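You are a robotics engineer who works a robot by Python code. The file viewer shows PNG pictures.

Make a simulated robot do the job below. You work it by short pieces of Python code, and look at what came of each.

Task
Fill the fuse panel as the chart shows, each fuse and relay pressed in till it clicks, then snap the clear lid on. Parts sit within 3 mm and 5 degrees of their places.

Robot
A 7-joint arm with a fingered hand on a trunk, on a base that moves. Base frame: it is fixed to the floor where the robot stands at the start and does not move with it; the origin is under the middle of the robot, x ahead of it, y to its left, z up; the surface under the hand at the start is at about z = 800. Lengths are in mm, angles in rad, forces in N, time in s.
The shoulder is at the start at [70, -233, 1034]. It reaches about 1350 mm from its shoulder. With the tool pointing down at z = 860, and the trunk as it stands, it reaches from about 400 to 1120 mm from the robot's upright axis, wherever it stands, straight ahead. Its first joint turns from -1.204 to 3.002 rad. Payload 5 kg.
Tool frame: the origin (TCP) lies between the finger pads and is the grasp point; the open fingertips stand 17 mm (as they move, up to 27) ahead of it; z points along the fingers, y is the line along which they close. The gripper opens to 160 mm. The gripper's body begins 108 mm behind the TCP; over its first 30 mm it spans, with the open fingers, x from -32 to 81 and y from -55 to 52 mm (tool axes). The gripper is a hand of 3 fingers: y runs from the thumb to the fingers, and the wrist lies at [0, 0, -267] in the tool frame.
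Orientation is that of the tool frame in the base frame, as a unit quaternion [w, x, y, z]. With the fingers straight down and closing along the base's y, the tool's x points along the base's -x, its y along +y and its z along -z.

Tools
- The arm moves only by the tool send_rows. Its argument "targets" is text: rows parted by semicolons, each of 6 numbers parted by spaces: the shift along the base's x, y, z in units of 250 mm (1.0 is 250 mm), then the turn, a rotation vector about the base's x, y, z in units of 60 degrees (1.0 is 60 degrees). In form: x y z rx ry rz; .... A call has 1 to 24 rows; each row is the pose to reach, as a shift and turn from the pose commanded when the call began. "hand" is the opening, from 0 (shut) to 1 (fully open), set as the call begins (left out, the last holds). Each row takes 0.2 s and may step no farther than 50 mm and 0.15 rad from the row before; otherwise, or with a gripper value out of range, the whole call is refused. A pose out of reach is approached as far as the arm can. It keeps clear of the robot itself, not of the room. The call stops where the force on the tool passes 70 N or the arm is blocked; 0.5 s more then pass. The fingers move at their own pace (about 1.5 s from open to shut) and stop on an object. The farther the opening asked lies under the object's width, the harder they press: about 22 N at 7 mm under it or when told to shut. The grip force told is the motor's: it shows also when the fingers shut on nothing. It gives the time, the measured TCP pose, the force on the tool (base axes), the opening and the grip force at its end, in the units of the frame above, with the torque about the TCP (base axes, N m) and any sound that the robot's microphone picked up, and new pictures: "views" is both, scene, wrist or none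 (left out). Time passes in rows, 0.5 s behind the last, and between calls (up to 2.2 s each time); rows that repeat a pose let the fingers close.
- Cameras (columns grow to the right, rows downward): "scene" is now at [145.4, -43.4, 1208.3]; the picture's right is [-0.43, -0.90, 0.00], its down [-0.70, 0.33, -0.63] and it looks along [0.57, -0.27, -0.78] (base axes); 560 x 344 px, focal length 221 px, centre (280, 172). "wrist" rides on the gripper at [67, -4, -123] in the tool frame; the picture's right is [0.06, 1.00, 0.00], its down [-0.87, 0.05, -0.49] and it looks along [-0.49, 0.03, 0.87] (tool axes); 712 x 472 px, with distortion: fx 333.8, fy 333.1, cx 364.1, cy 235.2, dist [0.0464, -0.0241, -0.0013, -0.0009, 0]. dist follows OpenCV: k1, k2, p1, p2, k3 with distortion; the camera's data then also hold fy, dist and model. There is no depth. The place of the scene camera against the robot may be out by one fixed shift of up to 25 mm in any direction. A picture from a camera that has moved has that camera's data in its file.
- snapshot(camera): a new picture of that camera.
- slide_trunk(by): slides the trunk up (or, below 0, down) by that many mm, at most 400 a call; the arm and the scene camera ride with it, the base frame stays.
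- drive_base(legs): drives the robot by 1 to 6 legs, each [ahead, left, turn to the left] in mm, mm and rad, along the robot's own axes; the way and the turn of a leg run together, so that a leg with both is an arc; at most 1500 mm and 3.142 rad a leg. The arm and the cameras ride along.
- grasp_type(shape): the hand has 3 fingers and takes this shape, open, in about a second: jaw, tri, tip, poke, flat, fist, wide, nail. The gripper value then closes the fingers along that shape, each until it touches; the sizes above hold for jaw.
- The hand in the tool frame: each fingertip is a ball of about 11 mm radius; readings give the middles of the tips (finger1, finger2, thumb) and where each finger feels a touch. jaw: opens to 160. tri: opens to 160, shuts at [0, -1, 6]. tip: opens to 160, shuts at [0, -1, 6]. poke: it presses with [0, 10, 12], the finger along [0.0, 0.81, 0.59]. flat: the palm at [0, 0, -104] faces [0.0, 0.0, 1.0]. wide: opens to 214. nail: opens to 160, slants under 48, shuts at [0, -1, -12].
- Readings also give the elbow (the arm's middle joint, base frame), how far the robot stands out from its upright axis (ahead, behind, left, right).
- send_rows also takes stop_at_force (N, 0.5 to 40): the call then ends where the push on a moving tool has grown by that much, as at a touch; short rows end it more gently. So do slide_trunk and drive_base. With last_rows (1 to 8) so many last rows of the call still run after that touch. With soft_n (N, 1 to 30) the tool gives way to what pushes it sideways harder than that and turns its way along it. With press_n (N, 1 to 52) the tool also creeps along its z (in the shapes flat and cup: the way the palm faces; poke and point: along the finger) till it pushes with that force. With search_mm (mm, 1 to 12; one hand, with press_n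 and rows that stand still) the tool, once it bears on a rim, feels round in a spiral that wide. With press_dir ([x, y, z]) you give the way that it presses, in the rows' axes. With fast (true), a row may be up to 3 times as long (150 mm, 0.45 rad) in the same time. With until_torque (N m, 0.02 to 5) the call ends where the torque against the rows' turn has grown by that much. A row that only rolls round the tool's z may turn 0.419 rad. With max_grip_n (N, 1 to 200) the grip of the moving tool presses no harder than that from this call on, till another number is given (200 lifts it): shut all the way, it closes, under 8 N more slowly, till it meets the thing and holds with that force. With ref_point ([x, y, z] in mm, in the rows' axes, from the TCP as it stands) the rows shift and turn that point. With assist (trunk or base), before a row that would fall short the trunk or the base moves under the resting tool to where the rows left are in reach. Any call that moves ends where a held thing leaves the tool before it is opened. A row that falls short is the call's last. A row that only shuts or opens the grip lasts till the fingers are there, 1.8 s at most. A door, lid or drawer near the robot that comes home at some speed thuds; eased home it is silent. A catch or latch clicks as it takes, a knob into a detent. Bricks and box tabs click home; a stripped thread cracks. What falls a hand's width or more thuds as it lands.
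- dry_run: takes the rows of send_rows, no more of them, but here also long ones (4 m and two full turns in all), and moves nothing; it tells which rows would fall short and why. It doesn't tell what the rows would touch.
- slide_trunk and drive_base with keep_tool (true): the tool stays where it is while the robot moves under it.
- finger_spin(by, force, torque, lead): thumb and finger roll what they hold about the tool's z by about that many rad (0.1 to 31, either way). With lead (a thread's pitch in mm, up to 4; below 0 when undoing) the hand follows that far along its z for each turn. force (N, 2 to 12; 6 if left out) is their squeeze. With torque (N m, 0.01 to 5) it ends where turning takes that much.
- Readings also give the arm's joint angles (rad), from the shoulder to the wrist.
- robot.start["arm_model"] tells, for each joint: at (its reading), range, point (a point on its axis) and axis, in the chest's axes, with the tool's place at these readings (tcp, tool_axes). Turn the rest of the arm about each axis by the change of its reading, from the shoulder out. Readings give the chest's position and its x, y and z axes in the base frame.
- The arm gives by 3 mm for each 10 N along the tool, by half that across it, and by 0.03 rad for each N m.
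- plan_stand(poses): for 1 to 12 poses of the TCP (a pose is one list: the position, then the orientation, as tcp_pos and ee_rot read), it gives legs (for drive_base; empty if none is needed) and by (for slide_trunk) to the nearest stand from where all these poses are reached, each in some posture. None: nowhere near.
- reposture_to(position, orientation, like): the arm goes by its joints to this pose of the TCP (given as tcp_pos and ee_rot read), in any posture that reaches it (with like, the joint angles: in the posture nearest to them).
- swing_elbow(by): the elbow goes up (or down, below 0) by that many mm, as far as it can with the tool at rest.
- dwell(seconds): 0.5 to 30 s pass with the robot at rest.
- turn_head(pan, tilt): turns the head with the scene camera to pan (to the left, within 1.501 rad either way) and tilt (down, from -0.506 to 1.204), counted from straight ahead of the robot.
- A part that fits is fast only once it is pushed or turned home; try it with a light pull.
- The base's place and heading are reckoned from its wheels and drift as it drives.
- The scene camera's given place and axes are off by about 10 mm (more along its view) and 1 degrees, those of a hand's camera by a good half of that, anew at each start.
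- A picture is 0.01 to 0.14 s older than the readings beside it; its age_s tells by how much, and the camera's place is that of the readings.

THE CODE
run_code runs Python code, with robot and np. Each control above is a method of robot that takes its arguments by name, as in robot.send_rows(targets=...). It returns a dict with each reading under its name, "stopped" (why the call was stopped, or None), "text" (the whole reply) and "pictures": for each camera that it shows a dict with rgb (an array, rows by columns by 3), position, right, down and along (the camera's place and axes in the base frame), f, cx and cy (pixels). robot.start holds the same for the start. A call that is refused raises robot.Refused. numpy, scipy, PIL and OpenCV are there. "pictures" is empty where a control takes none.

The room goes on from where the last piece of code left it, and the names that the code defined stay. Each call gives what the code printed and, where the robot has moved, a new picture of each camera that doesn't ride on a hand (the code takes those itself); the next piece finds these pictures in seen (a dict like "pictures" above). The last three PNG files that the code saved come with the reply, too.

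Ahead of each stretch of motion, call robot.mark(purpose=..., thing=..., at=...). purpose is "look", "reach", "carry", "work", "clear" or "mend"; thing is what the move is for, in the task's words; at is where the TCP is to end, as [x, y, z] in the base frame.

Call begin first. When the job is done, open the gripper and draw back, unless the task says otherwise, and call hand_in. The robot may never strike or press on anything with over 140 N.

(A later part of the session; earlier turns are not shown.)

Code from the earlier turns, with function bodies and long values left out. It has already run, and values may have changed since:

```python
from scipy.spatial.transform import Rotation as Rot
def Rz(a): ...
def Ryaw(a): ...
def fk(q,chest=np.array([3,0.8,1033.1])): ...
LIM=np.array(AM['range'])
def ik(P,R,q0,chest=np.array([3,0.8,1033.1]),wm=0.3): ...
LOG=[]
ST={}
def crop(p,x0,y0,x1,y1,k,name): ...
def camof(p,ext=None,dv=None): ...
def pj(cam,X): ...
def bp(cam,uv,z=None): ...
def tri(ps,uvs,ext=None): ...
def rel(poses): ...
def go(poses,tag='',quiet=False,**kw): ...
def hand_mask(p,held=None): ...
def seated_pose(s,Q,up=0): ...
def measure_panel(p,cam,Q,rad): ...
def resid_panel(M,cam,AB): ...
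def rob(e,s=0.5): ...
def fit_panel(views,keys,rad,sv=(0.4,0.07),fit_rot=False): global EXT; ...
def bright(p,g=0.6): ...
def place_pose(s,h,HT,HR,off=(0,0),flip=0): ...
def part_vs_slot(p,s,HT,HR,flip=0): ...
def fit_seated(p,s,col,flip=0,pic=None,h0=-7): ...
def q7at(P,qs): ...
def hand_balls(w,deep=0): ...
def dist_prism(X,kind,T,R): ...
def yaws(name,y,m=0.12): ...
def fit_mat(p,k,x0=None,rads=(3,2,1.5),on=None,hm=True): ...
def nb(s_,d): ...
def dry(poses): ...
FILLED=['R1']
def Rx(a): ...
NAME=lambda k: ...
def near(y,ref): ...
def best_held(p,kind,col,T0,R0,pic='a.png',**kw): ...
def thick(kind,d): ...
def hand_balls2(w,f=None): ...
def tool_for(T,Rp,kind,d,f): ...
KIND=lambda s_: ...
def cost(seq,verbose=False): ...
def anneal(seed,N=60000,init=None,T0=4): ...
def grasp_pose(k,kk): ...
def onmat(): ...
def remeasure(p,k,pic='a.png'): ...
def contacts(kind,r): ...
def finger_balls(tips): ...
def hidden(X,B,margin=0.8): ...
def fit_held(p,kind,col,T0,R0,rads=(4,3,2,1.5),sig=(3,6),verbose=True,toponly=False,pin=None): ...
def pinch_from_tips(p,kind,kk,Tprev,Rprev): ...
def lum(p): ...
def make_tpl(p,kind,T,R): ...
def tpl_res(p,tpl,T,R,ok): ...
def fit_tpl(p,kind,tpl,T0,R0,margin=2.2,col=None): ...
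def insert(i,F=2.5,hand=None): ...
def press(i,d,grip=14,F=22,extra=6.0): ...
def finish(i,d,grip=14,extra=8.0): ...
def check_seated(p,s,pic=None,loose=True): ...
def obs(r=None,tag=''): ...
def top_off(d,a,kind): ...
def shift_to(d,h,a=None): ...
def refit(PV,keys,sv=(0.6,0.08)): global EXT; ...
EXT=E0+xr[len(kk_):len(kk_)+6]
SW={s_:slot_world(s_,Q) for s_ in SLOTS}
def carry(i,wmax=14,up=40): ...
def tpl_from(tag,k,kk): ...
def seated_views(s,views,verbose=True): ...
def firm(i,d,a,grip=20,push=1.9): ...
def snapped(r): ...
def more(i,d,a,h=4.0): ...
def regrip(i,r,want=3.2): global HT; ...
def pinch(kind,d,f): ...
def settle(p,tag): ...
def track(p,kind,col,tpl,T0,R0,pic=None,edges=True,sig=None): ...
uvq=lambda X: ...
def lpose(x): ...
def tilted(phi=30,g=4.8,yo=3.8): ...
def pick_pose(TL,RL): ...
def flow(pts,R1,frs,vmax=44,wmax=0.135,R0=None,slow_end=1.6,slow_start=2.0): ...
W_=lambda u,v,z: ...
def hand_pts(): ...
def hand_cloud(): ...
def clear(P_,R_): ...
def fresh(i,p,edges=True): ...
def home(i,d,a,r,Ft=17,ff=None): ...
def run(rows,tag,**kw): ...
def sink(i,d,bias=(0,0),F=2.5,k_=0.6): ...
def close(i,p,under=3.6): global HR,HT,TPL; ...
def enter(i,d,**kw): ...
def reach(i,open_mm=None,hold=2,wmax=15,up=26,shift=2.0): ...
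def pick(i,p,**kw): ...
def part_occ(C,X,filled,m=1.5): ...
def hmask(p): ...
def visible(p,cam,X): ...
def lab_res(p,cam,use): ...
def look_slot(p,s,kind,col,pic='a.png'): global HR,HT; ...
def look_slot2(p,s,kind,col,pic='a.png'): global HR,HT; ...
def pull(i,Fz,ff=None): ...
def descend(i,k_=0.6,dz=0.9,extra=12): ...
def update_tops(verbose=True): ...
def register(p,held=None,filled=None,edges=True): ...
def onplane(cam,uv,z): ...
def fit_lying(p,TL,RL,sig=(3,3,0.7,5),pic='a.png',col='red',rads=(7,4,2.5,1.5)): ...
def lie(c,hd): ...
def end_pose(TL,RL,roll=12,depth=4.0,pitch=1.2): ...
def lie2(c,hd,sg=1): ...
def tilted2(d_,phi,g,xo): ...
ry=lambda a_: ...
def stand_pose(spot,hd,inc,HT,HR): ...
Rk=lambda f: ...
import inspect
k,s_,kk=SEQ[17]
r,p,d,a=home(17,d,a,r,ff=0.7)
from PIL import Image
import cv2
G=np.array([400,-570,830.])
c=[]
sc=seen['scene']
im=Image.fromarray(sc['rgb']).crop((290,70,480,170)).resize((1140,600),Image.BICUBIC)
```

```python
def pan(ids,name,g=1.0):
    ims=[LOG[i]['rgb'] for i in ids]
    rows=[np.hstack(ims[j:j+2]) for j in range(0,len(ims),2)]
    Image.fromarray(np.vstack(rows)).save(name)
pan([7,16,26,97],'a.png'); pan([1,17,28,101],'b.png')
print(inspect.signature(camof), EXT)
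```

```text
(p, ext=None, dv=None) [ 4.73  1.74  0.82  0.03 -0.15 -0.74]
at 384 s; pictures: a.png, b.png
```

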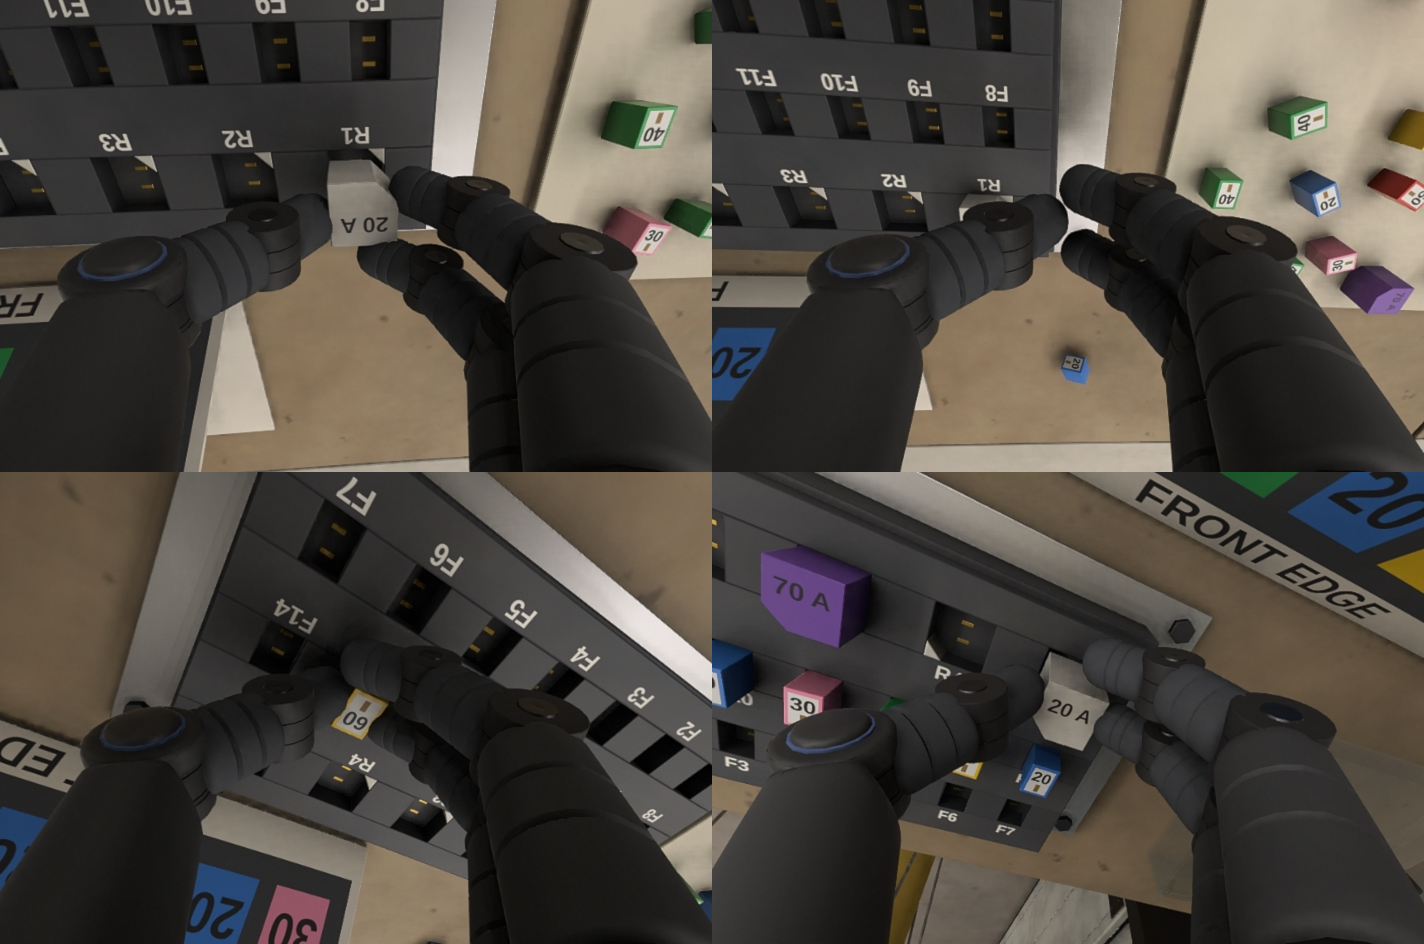

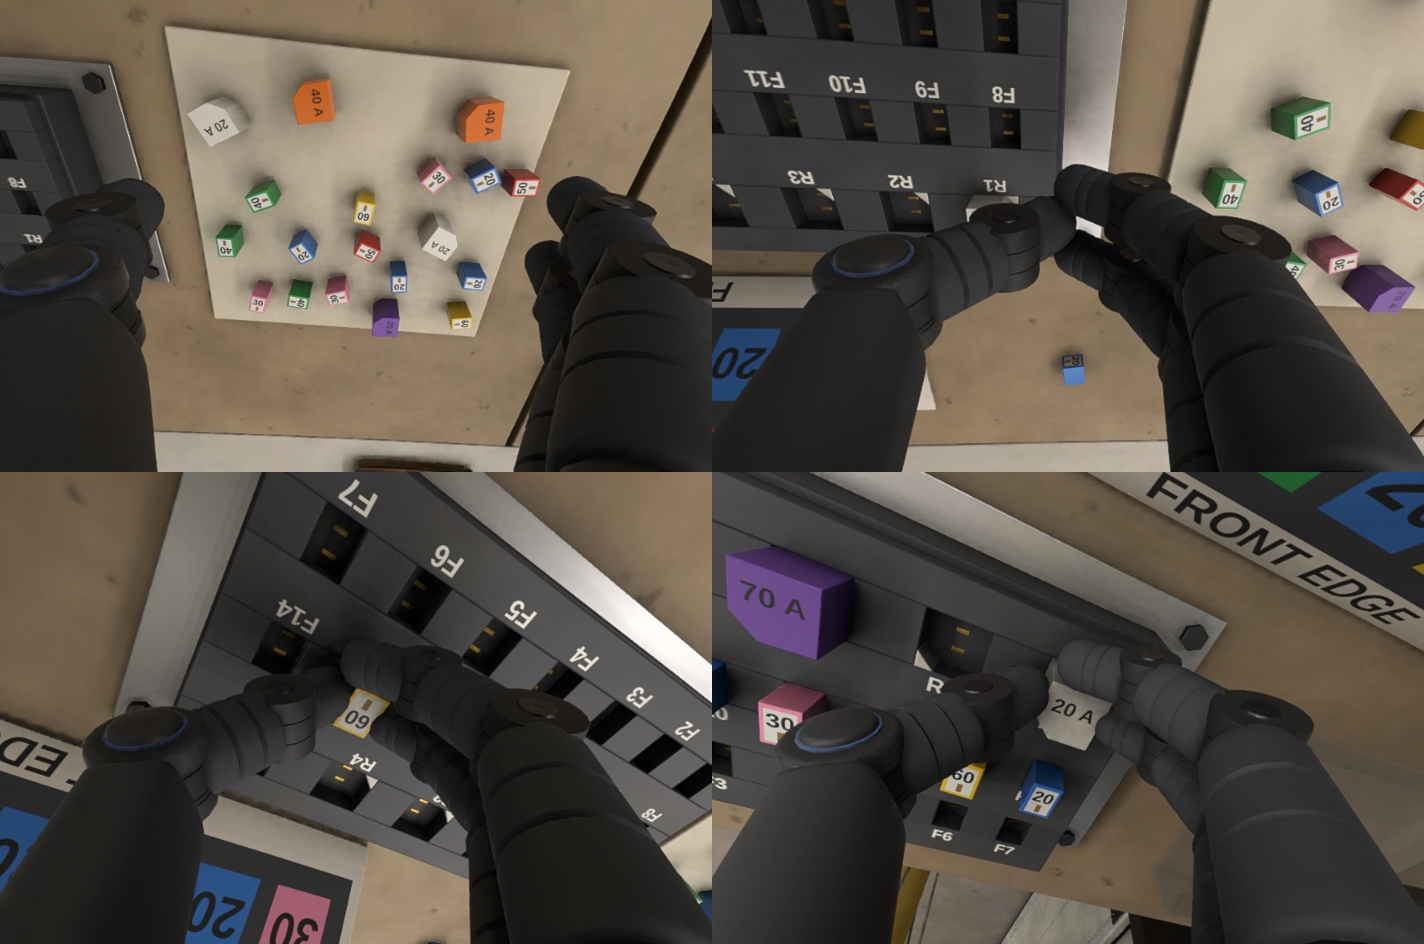

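```python
def scene_avg(n=8):
    ps=[robot.snapshot(camera='scene')['pictures']['scene'] for _ in range(n)]
    p=dict(ps[-1]); p['avg']=np.mean([q['rgb'].astype(float) for q in ps],0); return p
SC=scene_avg()
print({k:v for k,v in SC.items() if k not in('rgb','avg')})
def scam(p,x=np.zeros(6)):
    R=np.array([p['right'],p['down'],p['along']],float).T
    U_,_,V_=np.linalg.svd(R); R=U_@V_
    return np.array(p['position'],float)+x[:3], Rot.from_rotvec(np.radians(x[3:])).as_matrix()@R
def spj(p,x,X):
    C,R=scam(p,x); Y=(np.atleast_2d(X)-C)@R; return np.c_[p['cx']+p['f']*Y[:,0]/Y[:,2],p['cy']+p['f']*Y[:,1]/Y[:,2]]
def sz(p,x,uv,z):
    C,R=scam(p,x); uv=np.atleast_2d(np.array(uv,float)); d_=np.c_[(uv[:,0]-p['cx'])/p['f'],(uv[:,1]-p['cy'])/p['f'],np.ones(len(uv))]@R.T
    return C+d_*((z-C[2])/d_[:,2])[:,None]
def sshow(p,box,k,name,polys=(),pts=(),gain=None):
    x0,y0,x1,y1=box; A=p['avg'][y0:y1,x0:x1]
    if gain: A=(A-gain[0])*255/(gain[1]-gain[0])
    im=cv2.resize(np.clip(A,0,255).astype(np.uint8),None,fx=k,fy=k,interpolation=cv2.INTER_CUBIC)
    T=lambda uv:((np.array(uv)-[x0,y0]+0.5)*k-0.5)
    for P_,col in polys: cv2.polylines(im,[np.round(T(P_)*16).astype(np.int32)],True,col,1,cv2.LINE_AA,4)
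    for q in pts: cv2.circle(im,tuple(np.round(T(q)).astype(int)),4,(0,255,255),1,cv2.LINE_AA)
    Image.fromarray(im).save(name)
rect=lambda u0,u1,v0,v1,z: np.array([W_(u,v,z) for u,v in((u0,v0),(u1,v0),(u1,v1),(u0,v1))])
print(W_(0,0,0),W_(0,0,852.1))
```

```text
{'position': array([ -16.6,   31.2, 1320.8]), 'right': array([-0.53, -0.85, -0.  ]), 'down': array([-0.66,  0.41, -0.63]), 'along': array([ 0.53, -0.33, -0.78]), 'f': 220.6, 'cx': 280.0, 'cy': 172.0, 'age_s': 0.041}
[ 443.09 -194.28    0.  ] [ 443.09 -194.28  852.1 ]
at 384 s; pictures: none, as the robot has not moved
```

```python
print(repr(SC['right']),np.array(SC['right']).tolist())
x0=np.zeros(6)
PT=rect(-82,87.6,-149.8,149.2,852.1); FL=rect(-106,112,-190,190,807)
tops={s:np.r_[SW[s][:2],874.5 if s[0]=='R' else 870] for s in SW}
sshow(SC,(185,90,345,190),8,'a.png',[(spj(SC,x0,PT),(255,255,0)),(spj(SC,x0,FL),(0,255,0))],spj(SC,x0,np.array(list(tops.values()))))
sshow(SC,(315,80,445,160),10,'b.png',gain=(60,140))
```

```text
array([-0.53, -0.85, -0.  ]) [-0.5258, -0.8506, -0.0029]
at 384 s; pictures: a.png, b.png
```

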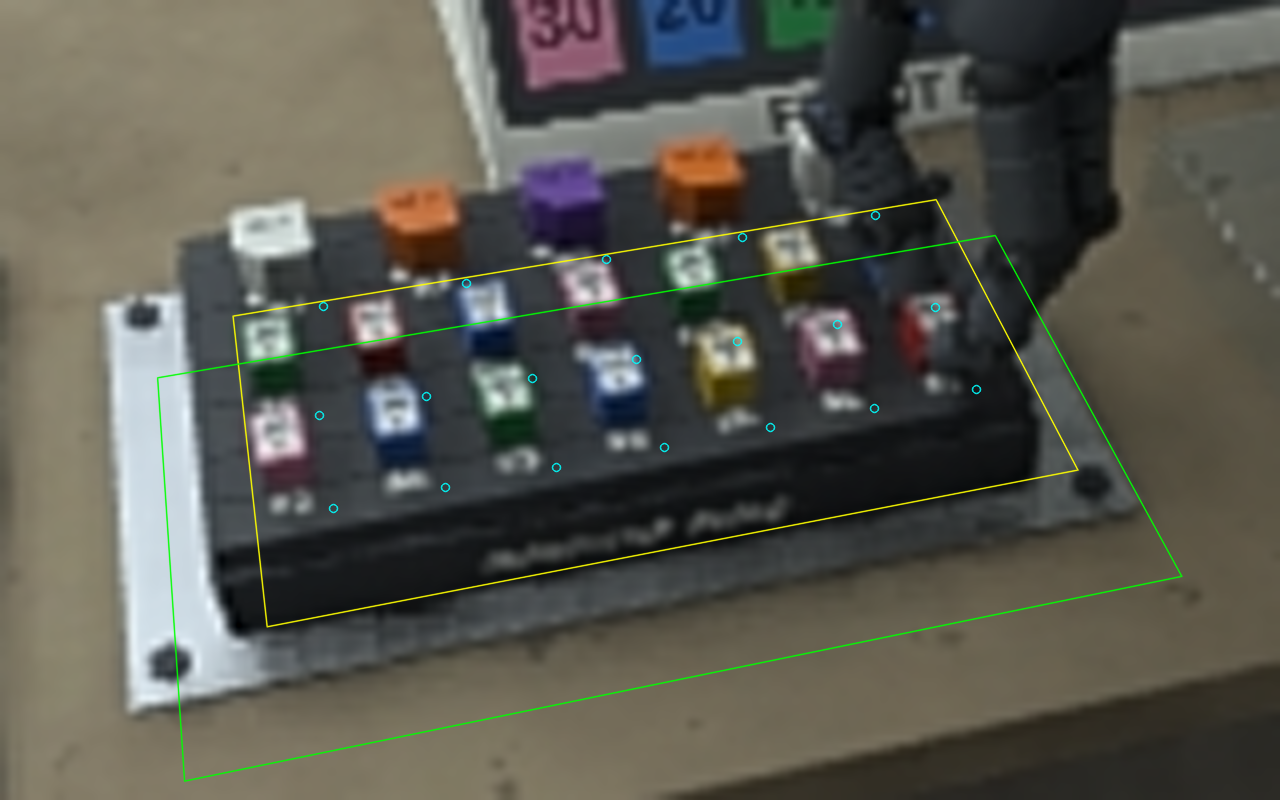

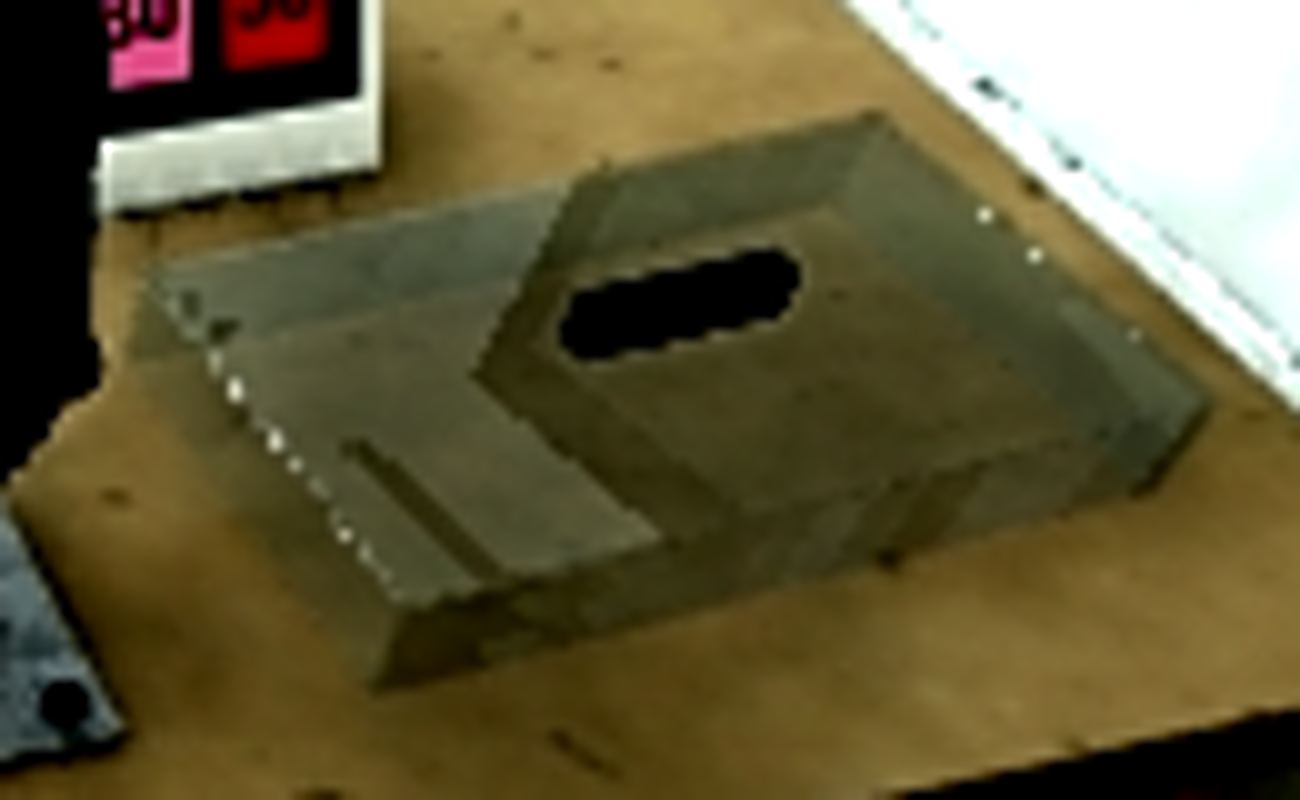

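```python
from scipy.optimize import least_squares
Ta=lambda q:(np.array(q,float)+0.5)/8-0.5+[185,90]
Tb=lambda q:(np.array(q,float)+0.5)/10-0.5+[315,80]
pa={'R1':(271,226),'R2':(417,203),'R3':(562,179),'R4':(699,157),'F8':(268,338),'F9':(375,319),'F10':(483,301),'F11':(586,283),'F12':(689,265),'F13':(789,247),
'F1':(277,432),'F2':(392,412),'F3':(503,392),'F4':(615,372),'F5':(723,352),'F6':(829,333)}
Xs=[tops[s] for s in pa]+[W_(87.6,149.2,852.1),W_(-82,149.2,852.1),W_(112,190,807),W_(-106,190,807),W_(-106,-190,807)]
Us=[Ta(pa[s]) for s in pa]+[Ta(q) for q in((180,241),(216,551),(104,304),(128,711),(1138,508))]
Xs=np.array(Xs);Us=np.array(Us)
s_=least_squares(lambda x:np.r_[(spj(SC,x,Xs)-Us).ravel()/0.25,x/np.repeat([25,1.5],3)],np.zeros(6),loss='soft_l1'); SX=s_.x; print(SX, (spj(SC,SX,Xs)-Us).round(2).T)
# lid corners
lt=[Tb(q) for q in((400,608),(152,272),(880,112),(1212,400))]  # top: front-left, back-left, back-right, front-right
lb=[Tb(q) for q in((372,690),(125,362),(830,205),(1145,492))]
def lidc(y):
    R_=Rot.from_euler('z',y[2],degrees=True).as_matrix(); c=np.r_[y[0],y[1],0]
    B=np.array([[-1,1],[1,1],[1,-1],[-1,-1]])*[y[3]/2,y[4]/2]
    return np.c_[B,np.full(4,802.5+y[5])]@R_.T+c, np.c_[B,np.full(4,802.5)]@R_.T+c
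s_=least_squares(lambda y:(spj(SC,SX,np.vstack(lidc(y)))-np.array(lt+lb)).ravel(),[330,-560,-17,175,305,45]); LY=s_.x; print(LY,s_.fun.round(2)); print(uvq(np.r_[LY[:2],802.5]))
sshow(SC,(315,80,445,160),10,'b.png',[(spj(SC,SX,c_),(255,255,0)) for c_ in lidc(LY)])
sshow(SC,(365,98,402,124),28,'a.png',gain=(0,120))
```

```text
[-7.32 -9.74 -7.44  0.6   1.79 -0.19] [[-0.15 -0.11 -0.41 -0.16 -0.39 -0.05 -0.09  0.23  0.31  0.52  0.09  0.05  0.22 -0.02 -0.03 -0.05 -0.05 -0.62  0.16  0.19  0.15]
 [ 0.25  0.18  0.3   0.25  0.02  0.05  0.   -0.    0.04  0.12 -0.01 -0.08 -0.1  -0.06  0.02  0.02 -0.4   0.11 -0.3  -0.36 -0.36]]
[ 309.27 -589.66  -13.27  171.39  300.47   39.01] [ 0.3  -0.23 -0.34 -0.14 -0.18  0.16 -0.17  0.03 -0.31  0.45  0.37 -0.04  0.3  -0.1   0.05 -0.15]
[ -11.69 -417.25  -49.63]
at 384 s; pictures: b.png, a.png
```

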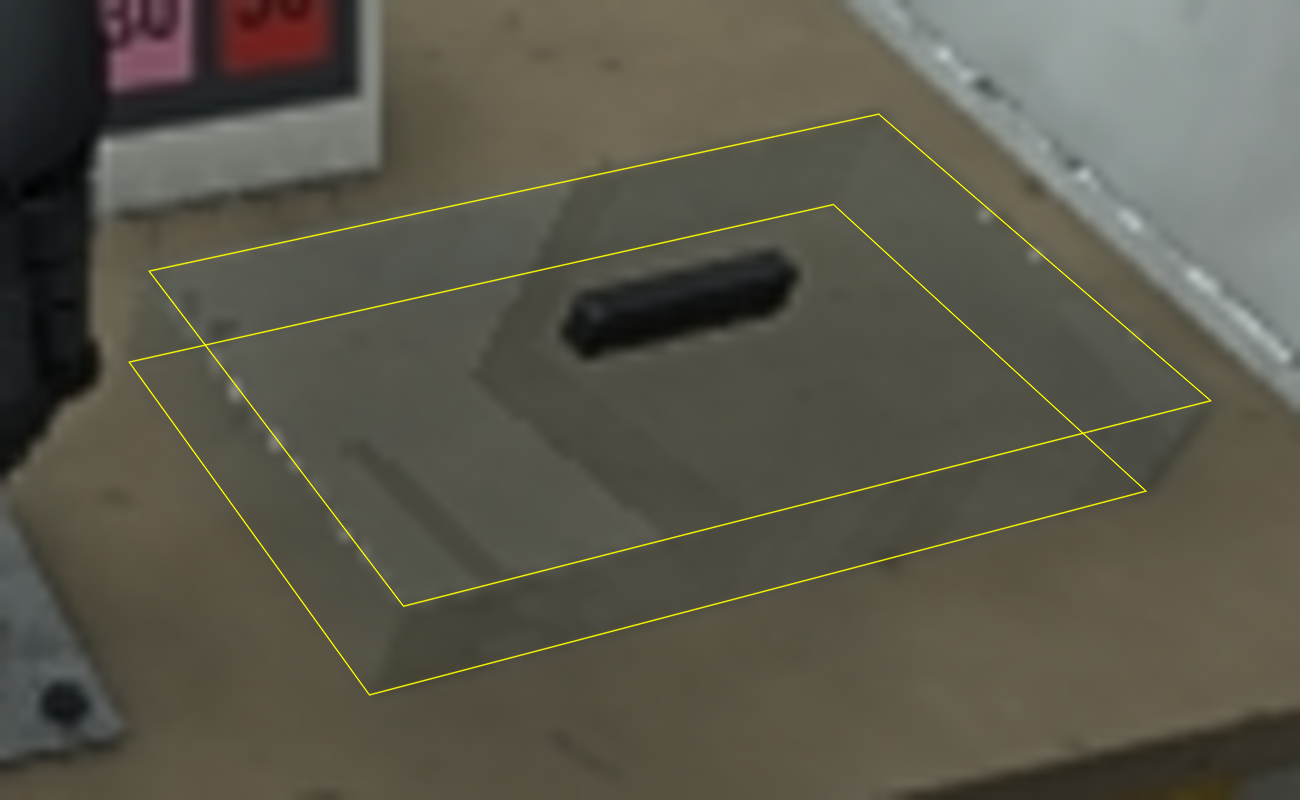

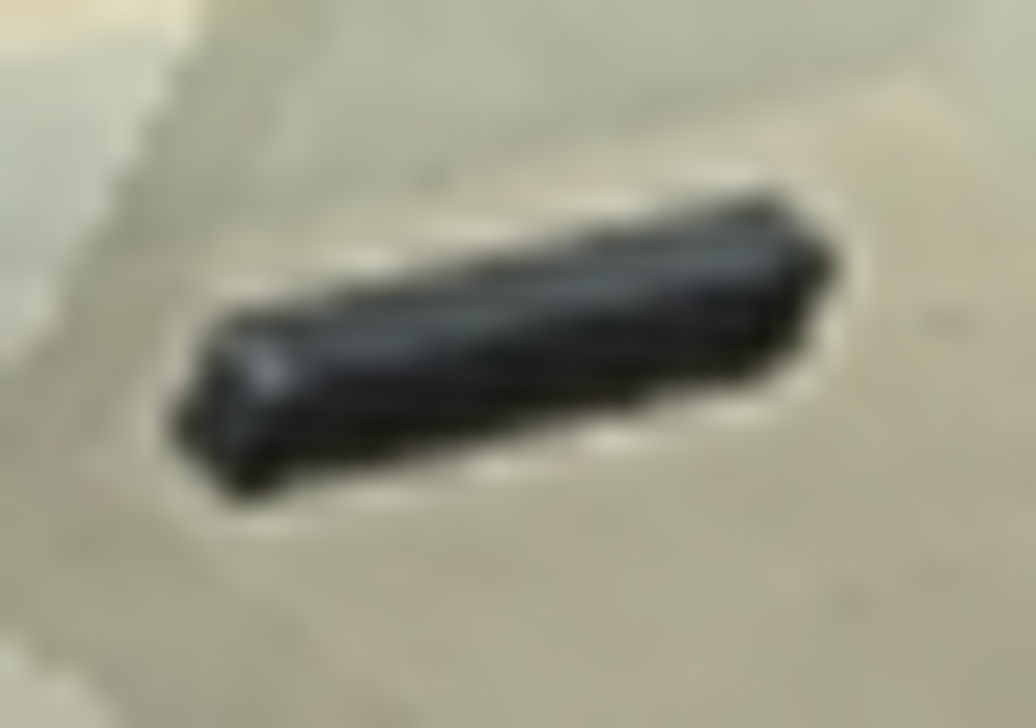

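```python
Tc=lambda q:(np.array(q,float)+0.5)/28-0.5+[365,98]
ho={('b',0):(248,507),('b',1):(165,425),('t',1):(220,318),('t',2):(772,195),('t',3):(840,262),('b',3):(785,372),('t',0):(288,385)}
def hbox(y,z0):
    R_=Rot.from_euler('z',y[2],degrees=True).as_matrix(); c=np.r_[y[0],y[1],0]
    B=np.array([[-1,1],[1,1],[1,-1],[-1,-1]])*[y[3]/2,y[4]/2]
    return {'t':np.c_[B,np.full(4,z0+y[5])]@R_.T+c,'b':np.c_[B,np.full(4,z0)]@R_.T+c}
for z0 in (841.5,845):
    s_=least_squares(lambda y:np.concatenate([spj(SC,SX,hbox(y,z0)[a_][j])[0]-Tc(q) for (a_,j),q in ho.items()]),[310,-590,-13,20,80,18]); print(z0,s_.x,s_.fun.round(2))
print(ST['M'],ST['yaw'],ST['r']['joint angles'])
def dry(poses):
    o=robot.dry_run(targets=rel(poses)); return o['text']
for yaw in (76.7,-103.3,166.7):
    path=[(ST['M']+[0,0,50],ST['MR']),(np.array([335,-450,940.]),Ryaw((yaw+97.6)/2)),(np.array([309,-590,930.]),Ryaw(yaw)),(np.array([309,-590,855.]),Ryaw(yaw))]
    print(yaw,dry(path)[:700],'\n')
```

```text
841.5 [ 312.27 -595.74  -13.27   14.54   76.53   16.27] [-0.26 -0.17  0.29  0.11 -0.04 -0.08 -0.14 -0.14  0.09  0.01  0.04  0.09  0.01  0.17]
845 [ 309.77 -591.16  -13.27   14.43   75.96   16.15] [-0.26 -0.17  0.29  0.11 -0.04 -0.08 -0.14 -0.14  0.09  0.01  0.04  0.09  0.01  0.17]
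[ 365.13 -301.62  871.89] 97.564782591089 [2.244, 0.972, -2.234, 2.241, -1.306, 0.326, -0.635]
76.7 would fall short: row 3, 4 (row 3: joint 3, 5 at its end (1 is at the shoulder); short by 121.0 mm and 0.157 rad; another posture of the arm reaches the last pose; with assist the robot looks for a place from which the rows are in reach)
fingertips at the last pose, as now bent (base frame): [[305.0, -603.0, 852.0], [295.0, -570.0, 848.0], [327.0, -593.0, 850.0]] 

-103.3 would fall short: row 3, 4 (row 3: joint 3, 5 at its end (1 is at the shoulder); short by 125.0 mm and 3.944 rad; another posture of the arm reaches the last pose; with assist the robot looks for a place from which the rows are in reach)
fingertips at the last pose, as now bent (base frame): [[317.0, -575.0, 852.0], [327.0, -608.0, 848.0], [294.0, -585.0, 850.0]] 

166.7 would fall short: row 3, 4 (row 3: joint 3, 5 at its end (1 is at the shoulder); short by 123.0 mm and 0.524 rad; another posture of the arm reaches the last pose; with assist the robot looks for a place from which the rows are in reach)
fingertips at the last pose, as now bent (base frame): [[325.0, -595.0, 852.0], [292.0, -605.0, 848.0], [315.0, -572.0, 850.0]]
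at 384 s; pictures: scene
```

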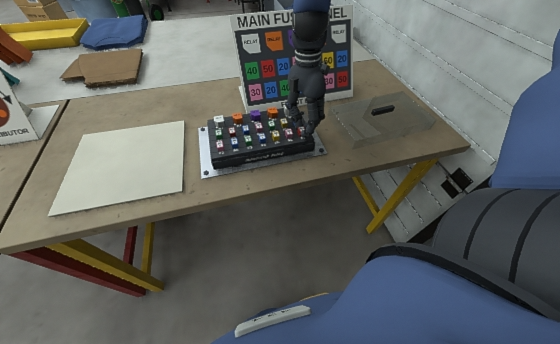

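```python
import types
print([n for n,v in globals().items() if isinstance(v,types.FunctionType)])
print(robot.start['arm_model'])
print(robot.plan_stand(poses=[[309,-590,860]+list(np.roll(Rot.from_matrix(Ryaw(76.7)).as_quat(),1)),[446,-195,960]+list(np.roll(Rot.from_matrix(Ryaw(72.9)).as_quat(),1)),[446,-195,890]+list(np.roll(Rot.from_matrix(Ryaw(72.9)).as_quat(),1))]))
Image.fromarray(SC['avg'].astype(np.uint8)).resize((1680,1032),Image.BICUBIC).save('a.png')
```

```text
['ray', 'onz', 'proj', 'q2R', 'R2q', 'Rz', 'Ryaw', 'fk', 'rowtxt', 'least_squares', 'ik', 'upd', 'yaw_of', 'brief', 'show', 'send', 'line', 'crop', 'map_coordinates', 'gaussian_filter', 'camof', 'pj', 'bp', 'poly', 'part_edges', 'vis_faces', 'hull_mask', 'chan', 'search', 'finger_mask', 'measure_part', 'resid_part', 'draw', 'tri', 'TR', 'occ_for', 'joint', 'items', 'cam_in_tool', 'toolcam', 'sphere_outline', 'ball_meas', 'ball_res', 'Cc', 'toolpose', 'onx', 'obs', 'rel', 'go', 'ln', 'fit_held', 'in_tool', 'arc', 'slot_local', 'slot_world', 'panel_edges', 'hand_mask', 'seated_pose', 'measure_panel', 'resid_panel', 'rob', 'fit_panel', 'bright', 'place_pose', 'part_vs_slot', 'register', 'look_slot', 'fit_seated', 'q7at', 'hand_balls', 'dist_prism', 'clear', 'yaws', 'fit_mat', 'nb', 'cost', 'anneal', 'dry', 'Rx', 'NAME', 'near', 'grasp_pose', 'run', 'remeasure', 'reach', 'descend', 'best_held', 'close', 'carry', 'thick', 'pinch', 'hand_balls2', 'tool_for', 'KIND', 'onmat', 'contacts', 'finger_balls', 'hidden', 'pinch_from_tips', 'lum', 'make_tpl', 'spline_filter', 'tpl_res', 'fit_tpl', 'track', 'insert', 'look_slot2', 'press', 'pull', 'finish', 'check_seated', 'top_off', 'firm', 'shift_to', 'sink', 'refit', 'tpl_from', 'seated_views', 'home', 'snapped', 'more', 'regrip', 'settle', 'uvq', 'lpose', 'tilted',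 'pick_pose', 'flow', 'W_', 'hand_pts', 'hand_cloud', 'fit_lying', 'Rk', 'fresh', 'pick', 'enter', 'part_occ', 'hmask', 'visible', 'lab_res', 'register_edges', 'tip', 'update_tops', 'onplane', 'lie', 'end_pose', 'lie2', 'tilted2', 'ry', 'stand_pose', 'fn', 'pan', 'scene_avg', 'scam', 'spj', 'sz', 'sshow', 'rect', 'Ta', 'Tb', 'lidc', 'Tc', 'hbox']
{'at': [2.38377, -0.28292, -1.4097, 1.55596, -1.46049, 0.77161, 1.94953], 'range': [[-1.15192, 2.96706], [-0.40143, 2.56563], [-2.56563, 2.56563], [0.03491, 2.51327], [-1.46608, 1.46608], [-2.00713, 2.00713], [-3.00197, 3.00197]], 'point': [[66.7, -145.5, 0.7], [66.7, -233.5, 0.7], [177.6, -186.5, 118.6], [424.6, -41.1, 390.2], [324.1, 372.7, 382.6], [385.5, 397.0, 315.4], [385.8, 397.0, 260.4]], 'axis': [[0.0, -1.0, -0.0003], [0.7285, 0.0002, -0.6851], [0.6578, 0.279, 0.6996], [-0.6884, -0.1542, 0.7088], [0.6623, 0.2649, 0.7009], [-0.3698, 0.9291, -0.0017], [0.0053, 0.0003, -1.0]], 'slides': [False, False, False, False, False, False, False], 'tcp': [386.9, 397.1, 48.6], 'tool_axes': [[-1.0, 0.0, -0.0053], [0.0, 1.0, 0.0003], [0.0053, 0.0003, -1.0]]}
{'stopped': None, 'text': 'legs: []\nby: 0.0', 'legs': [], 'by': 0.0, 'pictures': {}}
at 384 s; pictures: scene, a.png
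```

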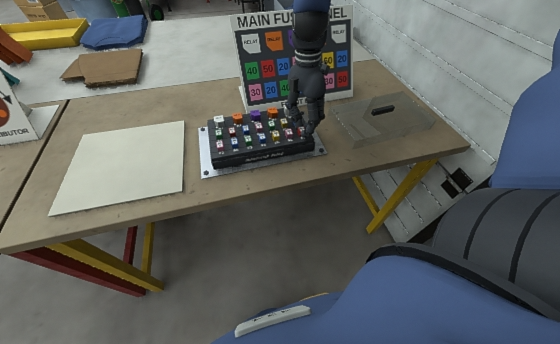

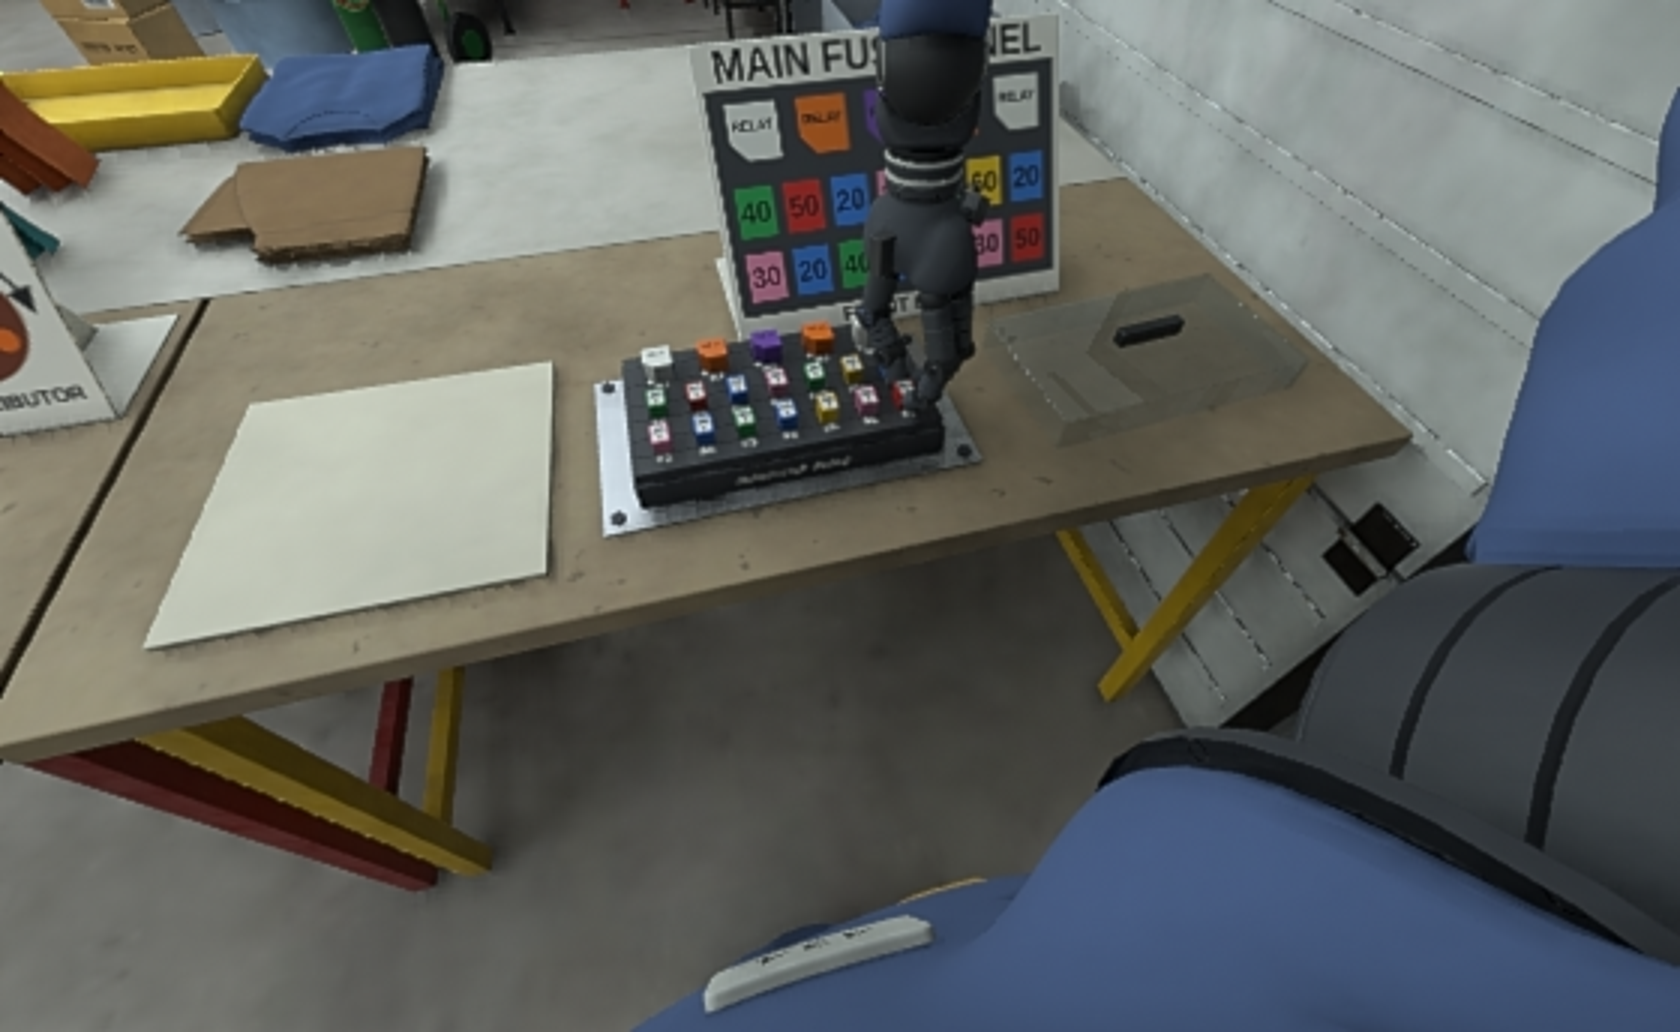

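```python
T3=lambda q:(np.array(q,float)+0.5)/3-0.5
for nm,q,z in (('floor wall end',(1195,727),0),('floor wall',(1148,668),0),('floor wall',(1075,570),0),('table corner fr',(1412,435),802.5),('table corner br',(1130,178),802.5),('leg',(1107,698),0)):
    X=sz(SC,SX,T3(q),z)[0]; print(nm,X.round(),uvq(X).round())
print(uvq(np.array(ST['r']['elbow'])))
# vertical edge of the wall: height at which the ray through (1485,490) passes over the floor end
X0=sz(SC,SX,T3((1195,727)),0)[0]
for z in (500,600,700,800): print(z,sz(SC,SX,T3((1485,490)),z)[0].round())
```

```text
floor wall end [ -10. -833.    0.] [-245. -744. -852.]
floor wall [ 129. -850.    0.] [-108. -719. -852.]
floor wall [ 392. -892.    0.] [ 156. -682. -852.]
table corner fr [  73. -763.  802.] [-186. -652.  -50.]
table corner br [ 631. -927.  802.] [ 395. -646.  -50.]
leg [ 127. -727.    0.] [-145. -602. -852.]
[-184.9  -497.55  487.77]
500 [   -0. -1209.   500.]
600 [   -3. -1058.   600.]
700 [  -6. -907.  700.]
800 [  -9. -755.  800.]
at 384 s; pictures: none, as the robot has not moved
```

```python
print(LIM)
def ikw(P,yaw,q0,base=(-155.9,97.3,-0.108),cz=1147.,wm=0.3,R=None):
    h=np.degrees(base[2]); Pl=Rz(-h)@(np.array(P,float)-[base[0],base[1],0])
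    q,e,m,pts=ik(Pl,Rz(-h)@(Ryaw(yaw) if R is None else R),q0,np.array([3,-6,cz]),wm=wm)
    pw=pts@Rz(h).T+[base[0],base[1],0]; return q,e,m,pw
qn=np.array(ST['r']['joint angles'])
p_,R_,pts=fk(qn,np.array([3,-6,1147.])); print(Rz(-6.19)@p_+[-155.9,97.3,0], pts@Rz(-6.19).T+[-155.9,97.3,0])
def wall(X): return (X[1]+833+0.147*(X[0]+10))/1.011
rng=np.random.default_rng(0)
for P in ((309,-590,855),(446,-195,890)):
  sols=[]
  for t in range(40):
    q,e,m,pw=ikw(P,76.7,rng.uniform(LIM[:,0],LIM[:,1]))
    if e<1 and not any(np.abs(q-s[0])[:6].max()<0.2 for s in sols): sols.append((q,m,pw))
  print(P)
  for q,m,pw in sols: print('  ',q.round(2),'margin %.2f'%m[:6].min(),'elbow',pw[3].round(),'wall %.0f'%wall(pw[3]))
```

```text
[[-1.15  2.97]
 [-0.4   2.57]
 [-2.57  2.57]
 [ 0.03  2.51]
 [-1.47  1.47]
 [-2.01  2.01]
 [-3.    3.  ]]
[ 363.5  -302.62  877.43] [[-102.94  -60.83 1147.7 ]
 [-112.43 -148.32 1147.7 ]
 [ -53.78 -294.75 1207.09]
 [ 118.27 -623.15 1342.99]
 [ 369.88 -297.04 1234.66]
 [ 387.96 -309.38 1143.02]
 [ 382.92 -307.99 1088.27]]
(309, -590, 855)
   [ 2.13 -0.02  2.    2.06  0.95  0.32 -0.31] margin 0.38 elbow [ 367. -221. 1434.] wall 660
   [-0.22  2.12 -0.14  2.05 -0.99  0.31 -0.85] margin 0.44 elbow [ -67. -637. 1423.] wall 185
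(446, -195, 890)
   [ 2.19  0.72 -2.16  2.16 -1.19  0.29 -0.09] margin 0.27 elbow [ 220. -535. 1387.] wall 328
   [-0.87  2.47  0.85  2.17 -1.08  0.31 -0.07] margin 0.10 elbow [ 213. -514. 1425.] wall 348
at 384 s; pictures: none, as the robot has not moved
```

```python
def chain(path,base,cz,q0=qn):
    q=q0; out=[]
    for P in path:
        q,e,m,pw=ikw(P,75,q,base,cz); out.append((e,m[:6].min(),wall(pw[3]),q,pw[3]))
    return out
path=[(365,-301,920),(340,-450,930),(309,-590,930),(309,-590,855),(309,-590,950),(380,-400,950),(446,-195,950),(446,-195,890)]
for base in ((-155.9,97.3,-0.108),(-155.9,97.3,-0.25),(-155.9,97.3,-0.40),(-155.9,97.3,-0.55),(-200,-50,-0.108),(-230,-100,-0.108),(-200,0,-0.3)):
  for cz in (1047,1147,1297,1447):
    o=chain(path,base,cz)
    print(base,cz,'err %.0f margin %.2f wall %.0f'%(max(x[0] for x in o),min(x[1] for x in o),min(x[2] for x in o[1:])),o[3][3].round(2),o[3][4].round())
```

```text
(-155.9, 97.3, -0.108) 1047 err 113 margin 0.00 wall 139 [ 2.62  1.26 -2.57  1.95 -1.47  0.26 -0.85] [ -47. -687. 1198.]
(-155.9, 97.3, -0.108) 1147 err 77 margin 0.00 wall 120 [ 2.53  1.38 -2.57  1.98 -1.47  0.13 -0.89] [ -72. -703. 1236.]
(-155.9, 97.3, -0.108) 1297 err 5 margin 0.00 wall 109 [ 1.69  1.49 -1.89  1.96 -1.39 -0.07 -0.95] [ -91. -711. 1296.]
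(-155.9, 97.3, -0.108) 1447 err 0 margin 0.18 wall 111 [ 1.19  1.41 -1.66  1.84 -1.13 -0.18 -1.03] [ -57. -706. 1398.]
(-155.9, 97.3, -0.25) 1047 err 13 margin 0.00 wall 138 [ 2.55  1.14 -2.49  1.95 -1.46  0.34 -0.91] [-111. -679. 1243.]
(-155.9, 97.3, -0.25) 1147 err 0 margin 0.01 wall 120 [ 2.3   1.22 -2.35  1.97 -1.41  0.19 -0.89] [-101. -698. 1274.]
(-155.9, 97.3, -0.25) 1297 err 0 margin 0.09 wall 111 [ 1.84  1.26 -2.1   1.92 -1.29 -0.01 -0.93] [ -82. -710. 1334.]
(-155.9, 97.3, -0.25) 1447 err 0 margin 0.23 wall 112 [ 1.38  1.22 -1.85  1.78 -1.14 -0.16 -1.02] [ -59. -705. 1395.]
(-155.9, 97.3, -0.4) 1047 err 0 margin 0.10 wall 161 [ 2.38  0.94 -2.37  1.89 -1.34  0.39 -0.9 ] [-113. -656. 1285.]
(-155.9, 97.3, -0.4) 1147 err 0 margin 0.13 wall 138 [ 2.17  0.99 -2.28  1.9  -1.3   0.24 -0.88] [ -98. -681. 1315.]
(-155.9, 97.3, -0.4) 1297 err 0 margin 0.19 wall 122 [ 1.82  1.03 -2.11  1.85 -1.22  0.04 -0.92] [ -77. -700. 1358.]
(-155.9, 97.3, -0.4) 1447 err 0 margin 0.27 wall 122 [ 1.46  1.   -1.93  1.71 -1.13 -0.12 -1.02] [ -60. -697. 1398.]
(-155.9, 97.3, -0.55) 1047 err 0 margin 0.18 wall 186 [ 2.27  0.74 -2.29  1.81 -1.26  0.44 -0.91] [-113. -630. 1309.]
(-155.9, 97.3, -0.55) 1147 err 0 margin 0.21 wall 160 [ 2.09  0.78 -2.22  1.82 -1.23  0.29 -0.89] [ -98. -658. 1338.]
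(-155.9, 97.3, -0.55) 1297 err 0 margin 0.25 wall 140 [ 1.8   0.81 -2.11  1.77 -1.18  0.09 -0.92] [ -77. -682. 1373.]
(-155.9, 97.3, -0.55) 1447 err 0 margin 0.30 wall 138 [ 1.49  0.79 -1.97  1.63 -1.12 -0.08 -1.03] [ -63. -681. 1402.]
(-200, -50, -0.108) 1047 err 0 margin 0.00 wall 12 [ 2.59  1.16 -2.45  2.16 -1.46  0.35 -0.56] [ -58. -814. 1244.]
(-200, -50, -0.108) 1147 err 0 margin 0.01 wall -2 [ 2.32  1.23 -2.33  2.17 -1.41  0.17 -0.55] [ -39. -831. 1276.]
(-200, -50, -0.108) 1297 err 0 margin 0.09 wall -7 [ 1.84  1.26 -2.11  2.11 -1.29 -0.07 -0.6 ] [ -15. -839. 1334.]
(-200, -50, -0.108) 1447 err 0 margin 0.22 wall -5 [ 1.36  1.22 -1.86  1.97 -1.15 -0.25 -0.71] [   6. -832. 1391.]
(-230, -100, -0.108) 1047 err 0 margin 0.05 wall -11 [ 2.5   1.06 -2.37  2.16 -1.38  0.36 -0.45] [ -38. -840. 1271.]
(-230, -100, -0.108) 1147 err 0 margin 0.09 wall -25 [ 2.26  1.11 -2.29  2.17 -1.34  0.19 -0.44] [ -13. -858. 1303.]
(-230, -100, -0.108) 1297 err 0 margin 0.15 wall -31 [ 1.84  1.14 -2.12  2.11 -1.26 -0.06 -0.49] [  16. -868. 1349.]
(-230, -100, -0.108) 1447 err 0 margin 0.25 wall -29 [ 1.41  1.12 -1.91  1.97 -1.15 -0.24 -0.61] [  32. -861. 1392.]
(-200, 0, -0.3) 1047 err 0 margin 0.11 wall 77 [ 2.4   0.94 -2.34  2.01 -1.33  0.38 -0.68] [ -88. -744. 1289.]
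(-200, 0, -0.3) 1147 err 0 margin 0.14 wall 56 [ 2.19  0.99 -2.26  2.02 -1.29  0.22 -0.67] [ -67. -768. 1320.]
(-200, 0, -0.3) 1297 err 0 margin 0.20 wall 43 [ 1.83  1.02 -2.12  1.96 -1.22  0.   -0.71] [ -41. -784. 1361.]
(-200, 0, -0.3) 1447 err 0 margin 0.27 wall 44 [ 1.46  1.   -1.94  1.82 -1.14 -0.17 -0.81] [ -25. -781. 1397.]
at 384 s; pictures: none, as the robot has not moved
```

```python
print(ikw(ST['M'],97.6,qn)[3][3],ST['r']['elbow'])
for base in ((-155.9,97.3,-0.6),(-155.9,97.3,-0.7),(-155.9,97.3,-0.85),(-120,150,-0.5),(-120,150,-0.6),(-120,150,-0.75),(-100,180,-0.6),(-130,180,-0.6)):
    o=chain(path,base,1147)
    b0=np.array([-155.9,97.3,-0.108]); b1=np.array(base); q=qn; w1=[];w2=[]
    for f in np.linspace(0,1,8):
        b=b0+(b1-b0)*f; q,e,m,pw=ikw((365,-301,920),97,q,b); w1.append(wall(pw[3]))
        E=Rz(np.degrees(b[2]-b0[2]))@(np.array(ST['r']['elbow'])-[b0[0],b0[1],0])+[b[0],b[1],0]; w2.append(wall(E))
    print(base,'u %.0f'%uvq(np.r_[base[:2],0])[0],'err %.0f margin %.2f wall %.0f'%(max(x[0] for x in o),min(x[1] for x in o),min(x[2] for x in o[1:])),'turn: keep %.0f ride %.0f'%(min(w1),min(w2)),o[3][3].round(2),o[3][4].round(),o[-1][3].round(2))
```

```text
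[ 109.32 -628.6  1340.01] [120.1, -615.5, 1339.9]
(-155.9, 97.3, -0.6) u -658 err 0 margin 0.23 wall 168 turn: keep 224 ride 135 [ 2.07  0.71 -2.2   1.79 -1.21  0.3  -0.9 ] [ -98. -650. 1343.] [ 2.1   0.15 -2.02  1.87 -1.07  0.4  -0.21]
(-155.9, 97.3, -0.7) u -658 err 0 margin 0.27 wall 186 turn: keep 224 ride 135 [ 2.04  0.58 -2.18  1.73 -1.18  0.33 -0.91] [ -99. -632. 1351.] [ 2.09  0.04 -2.    1.81 -1.06  0.42 -0.25]
(-155.9, 97.3, -0.85) u -658 err 0 margin 0.29 wall 217 turn: keep 224 ride 135 [ 2.01  0.38 -2.15  1.63 -1.15  0.38 -0.95] [-101. -600. 1357.] [ 2.08 -0.11 -1.94  1.71 -1.07  0.45 -0.32]
(-120, 150, -0.5) u -639 err 0 margin 0.15 wall 192 turn: keep 224 ride 196 [ 2.14  0.93 -2.26  1.82 -1.28  0.26 -1.  ] [-106. -625. 1320.] [ 2.12  0.37 -2.07  2.   -1.1   0.35 -0.22]
(-120, 150, -0.6) u -639 err 0 margin 0.20 wall 207 turn: keep 224 ride 186 [ 2.09  0.79 -2.23  1.77 -1.24  0.3  -1.01] [-105. -610. 1334.] [ 2.11  0.26 -2.05  1.94 -1.08  0.37 -0.26]
(-120, 150, -0.75) u -639 err 0 margin 0.25 wall 233 turn: keep 224 ride 176 [ 2.03  0.59 -2.19  1.67 -1.19  0.35 -1.03] [-103. -583. 1346.] [ 2.1   0.09 -2.01  1.85 -1.06  0.41 -0.31]
(-100, 180, -0.6) u -629 err 0 margin 0.18 wall 231 turn: keep 224 ride 207 [ 2.09  0.83 -2.24  1.74 -1.25  0.3  -1.07] [-107. -585. 1328.] [ 2.11  0.32 -2.06  1.98 -1.09  0.36 -0.29]
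(-130, 180, -0.6) u -658 err 0 margin 0.19 wall 237 turn: keep 224 ride 205 [ 2.07  0.78 -2.23  1.68 -1.24  0.32 -1.07] [-106. -580. 1330.] [ 2.1   0.28 -2.07  1.9  -1.09  0.38 -0.32]
at 384 s; pictures: none, as the robot has not moved
```

```python
P0=ST['M'].copy(); R0=ST['MR'].copy(); ty=R0[:,1]*[1,1,0]
rows=[(P0+ty*1.0+[0,0,0.5],R0),(P0+ty*2.5+[0,0,3],R0),(P0+ty*2.5+[0,0,14],R0)]
rows+=flow([P0+ty*2.5+[0,0,14],P0+ty*2.5+[0,0,36],[372,-325,945],[385,-365,965]],Ryaw(80),[0,0.05,0.5,1],slow_start=1.5)
print(len(rows)); print(robot.dry_run(targets=rel(rows))['text'])
print(ikw((385,-365,965),80,qn)[3][3], wall(ikw((385,-365,965),80,qn)[3][3]))
for P_,R_ in rows: print(P_.round(1),clear(P_,R_))
```

```text
7
every row is in reach
fingertips at the last pose, as now bent (base frame): [[381.0, -378.0, 962.0], [370.0, -346.0, 958.0], [404.0, -367.0, 960.0]]
[  50.32 -631.24 1386.71] 208.33883248166342
[ 364.1 -301.8  872.4] [(0, 'F14'), (8, 'F13'), (8, 'F6')]
[ 362.7 -302.   874.9] [(0, 'F14'), (7, 'F6'), (10, 'F13')]
[ 362.7 -302.   885.9] [(6, 'F14'), (11, 'F6'), (13, 'F13')]
[ 363.3 -303.4  915.6] [(37, 'F14'), (40, 'F13'), (40, 'F6')]
[ 370.4 -320.7  940.9] [(64, 'F14'), (65, 'F13'), (69, 'F7')]
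[ 378.2 -343.2  957.2] [(82, 'F14'), (84, 'F7'), (84, 'R5')]
[ 385. -365.  965.] [(91, 'R5'), (92, 'F7'), (93, 'F14')]
at 384 s; pictures: scene
```

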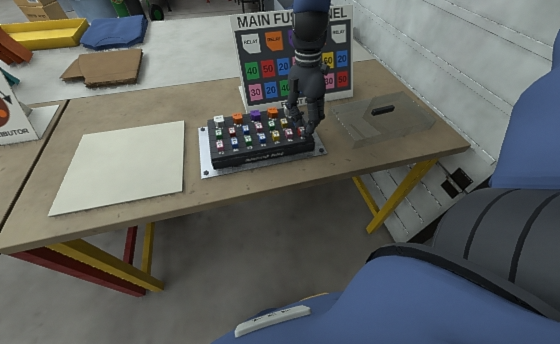

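```python
robot.mark(purpose='clear',thing='red 50 A fuse in F7',at=[385,-365,965])
ST['yaw_next']=80
r,p=run(rows,'off F7',hand=22/160)
register(p); print(p.get('labels'),p['dv'],p.get('lrms'),r['elbow'],wall(r['elbow']),r['stands out'],r.get('heard'))
Image.fromarray(p['rgb']).resize((1424,944),Image.BICUBIC).save('a.png')
```

```text
off F7 7 rows, step 31 mm 0.11 rad
t=385.5 tcp_pos=[387.8, -364.3, 964.4] force=[-0.1, 1.2, -0.4] ft_torque=[0.01, 0.04, 0.01] gripper_width=20.7 finger_force=0.1 stopped=None yaw=79.9 tilt= [-0.13  0.34] q= [2.468, 1.026, -2.302, 2.18, -1.393, 0.389, -0.476] | joints allow a turn about the tool's z of: [3.491, -2.443]
   M [ 387.47 -364.24  965.04] yaw 79.79 tilt [-0.26  0.45] err [2.47 0.76 0.04] tips [[15.0, 21.2, 6.3], [-15.0, 22.3, 6.8], [0.1, -22.8, 5.3]]
None [0. 0. 0. 0. 0. 0.] None [51.7, -630.3, 1378.1] 209.46577645895158 [668.0, 280.0, 280.0, 804.0] None
at 385 s; pictures: scene, a.png
```

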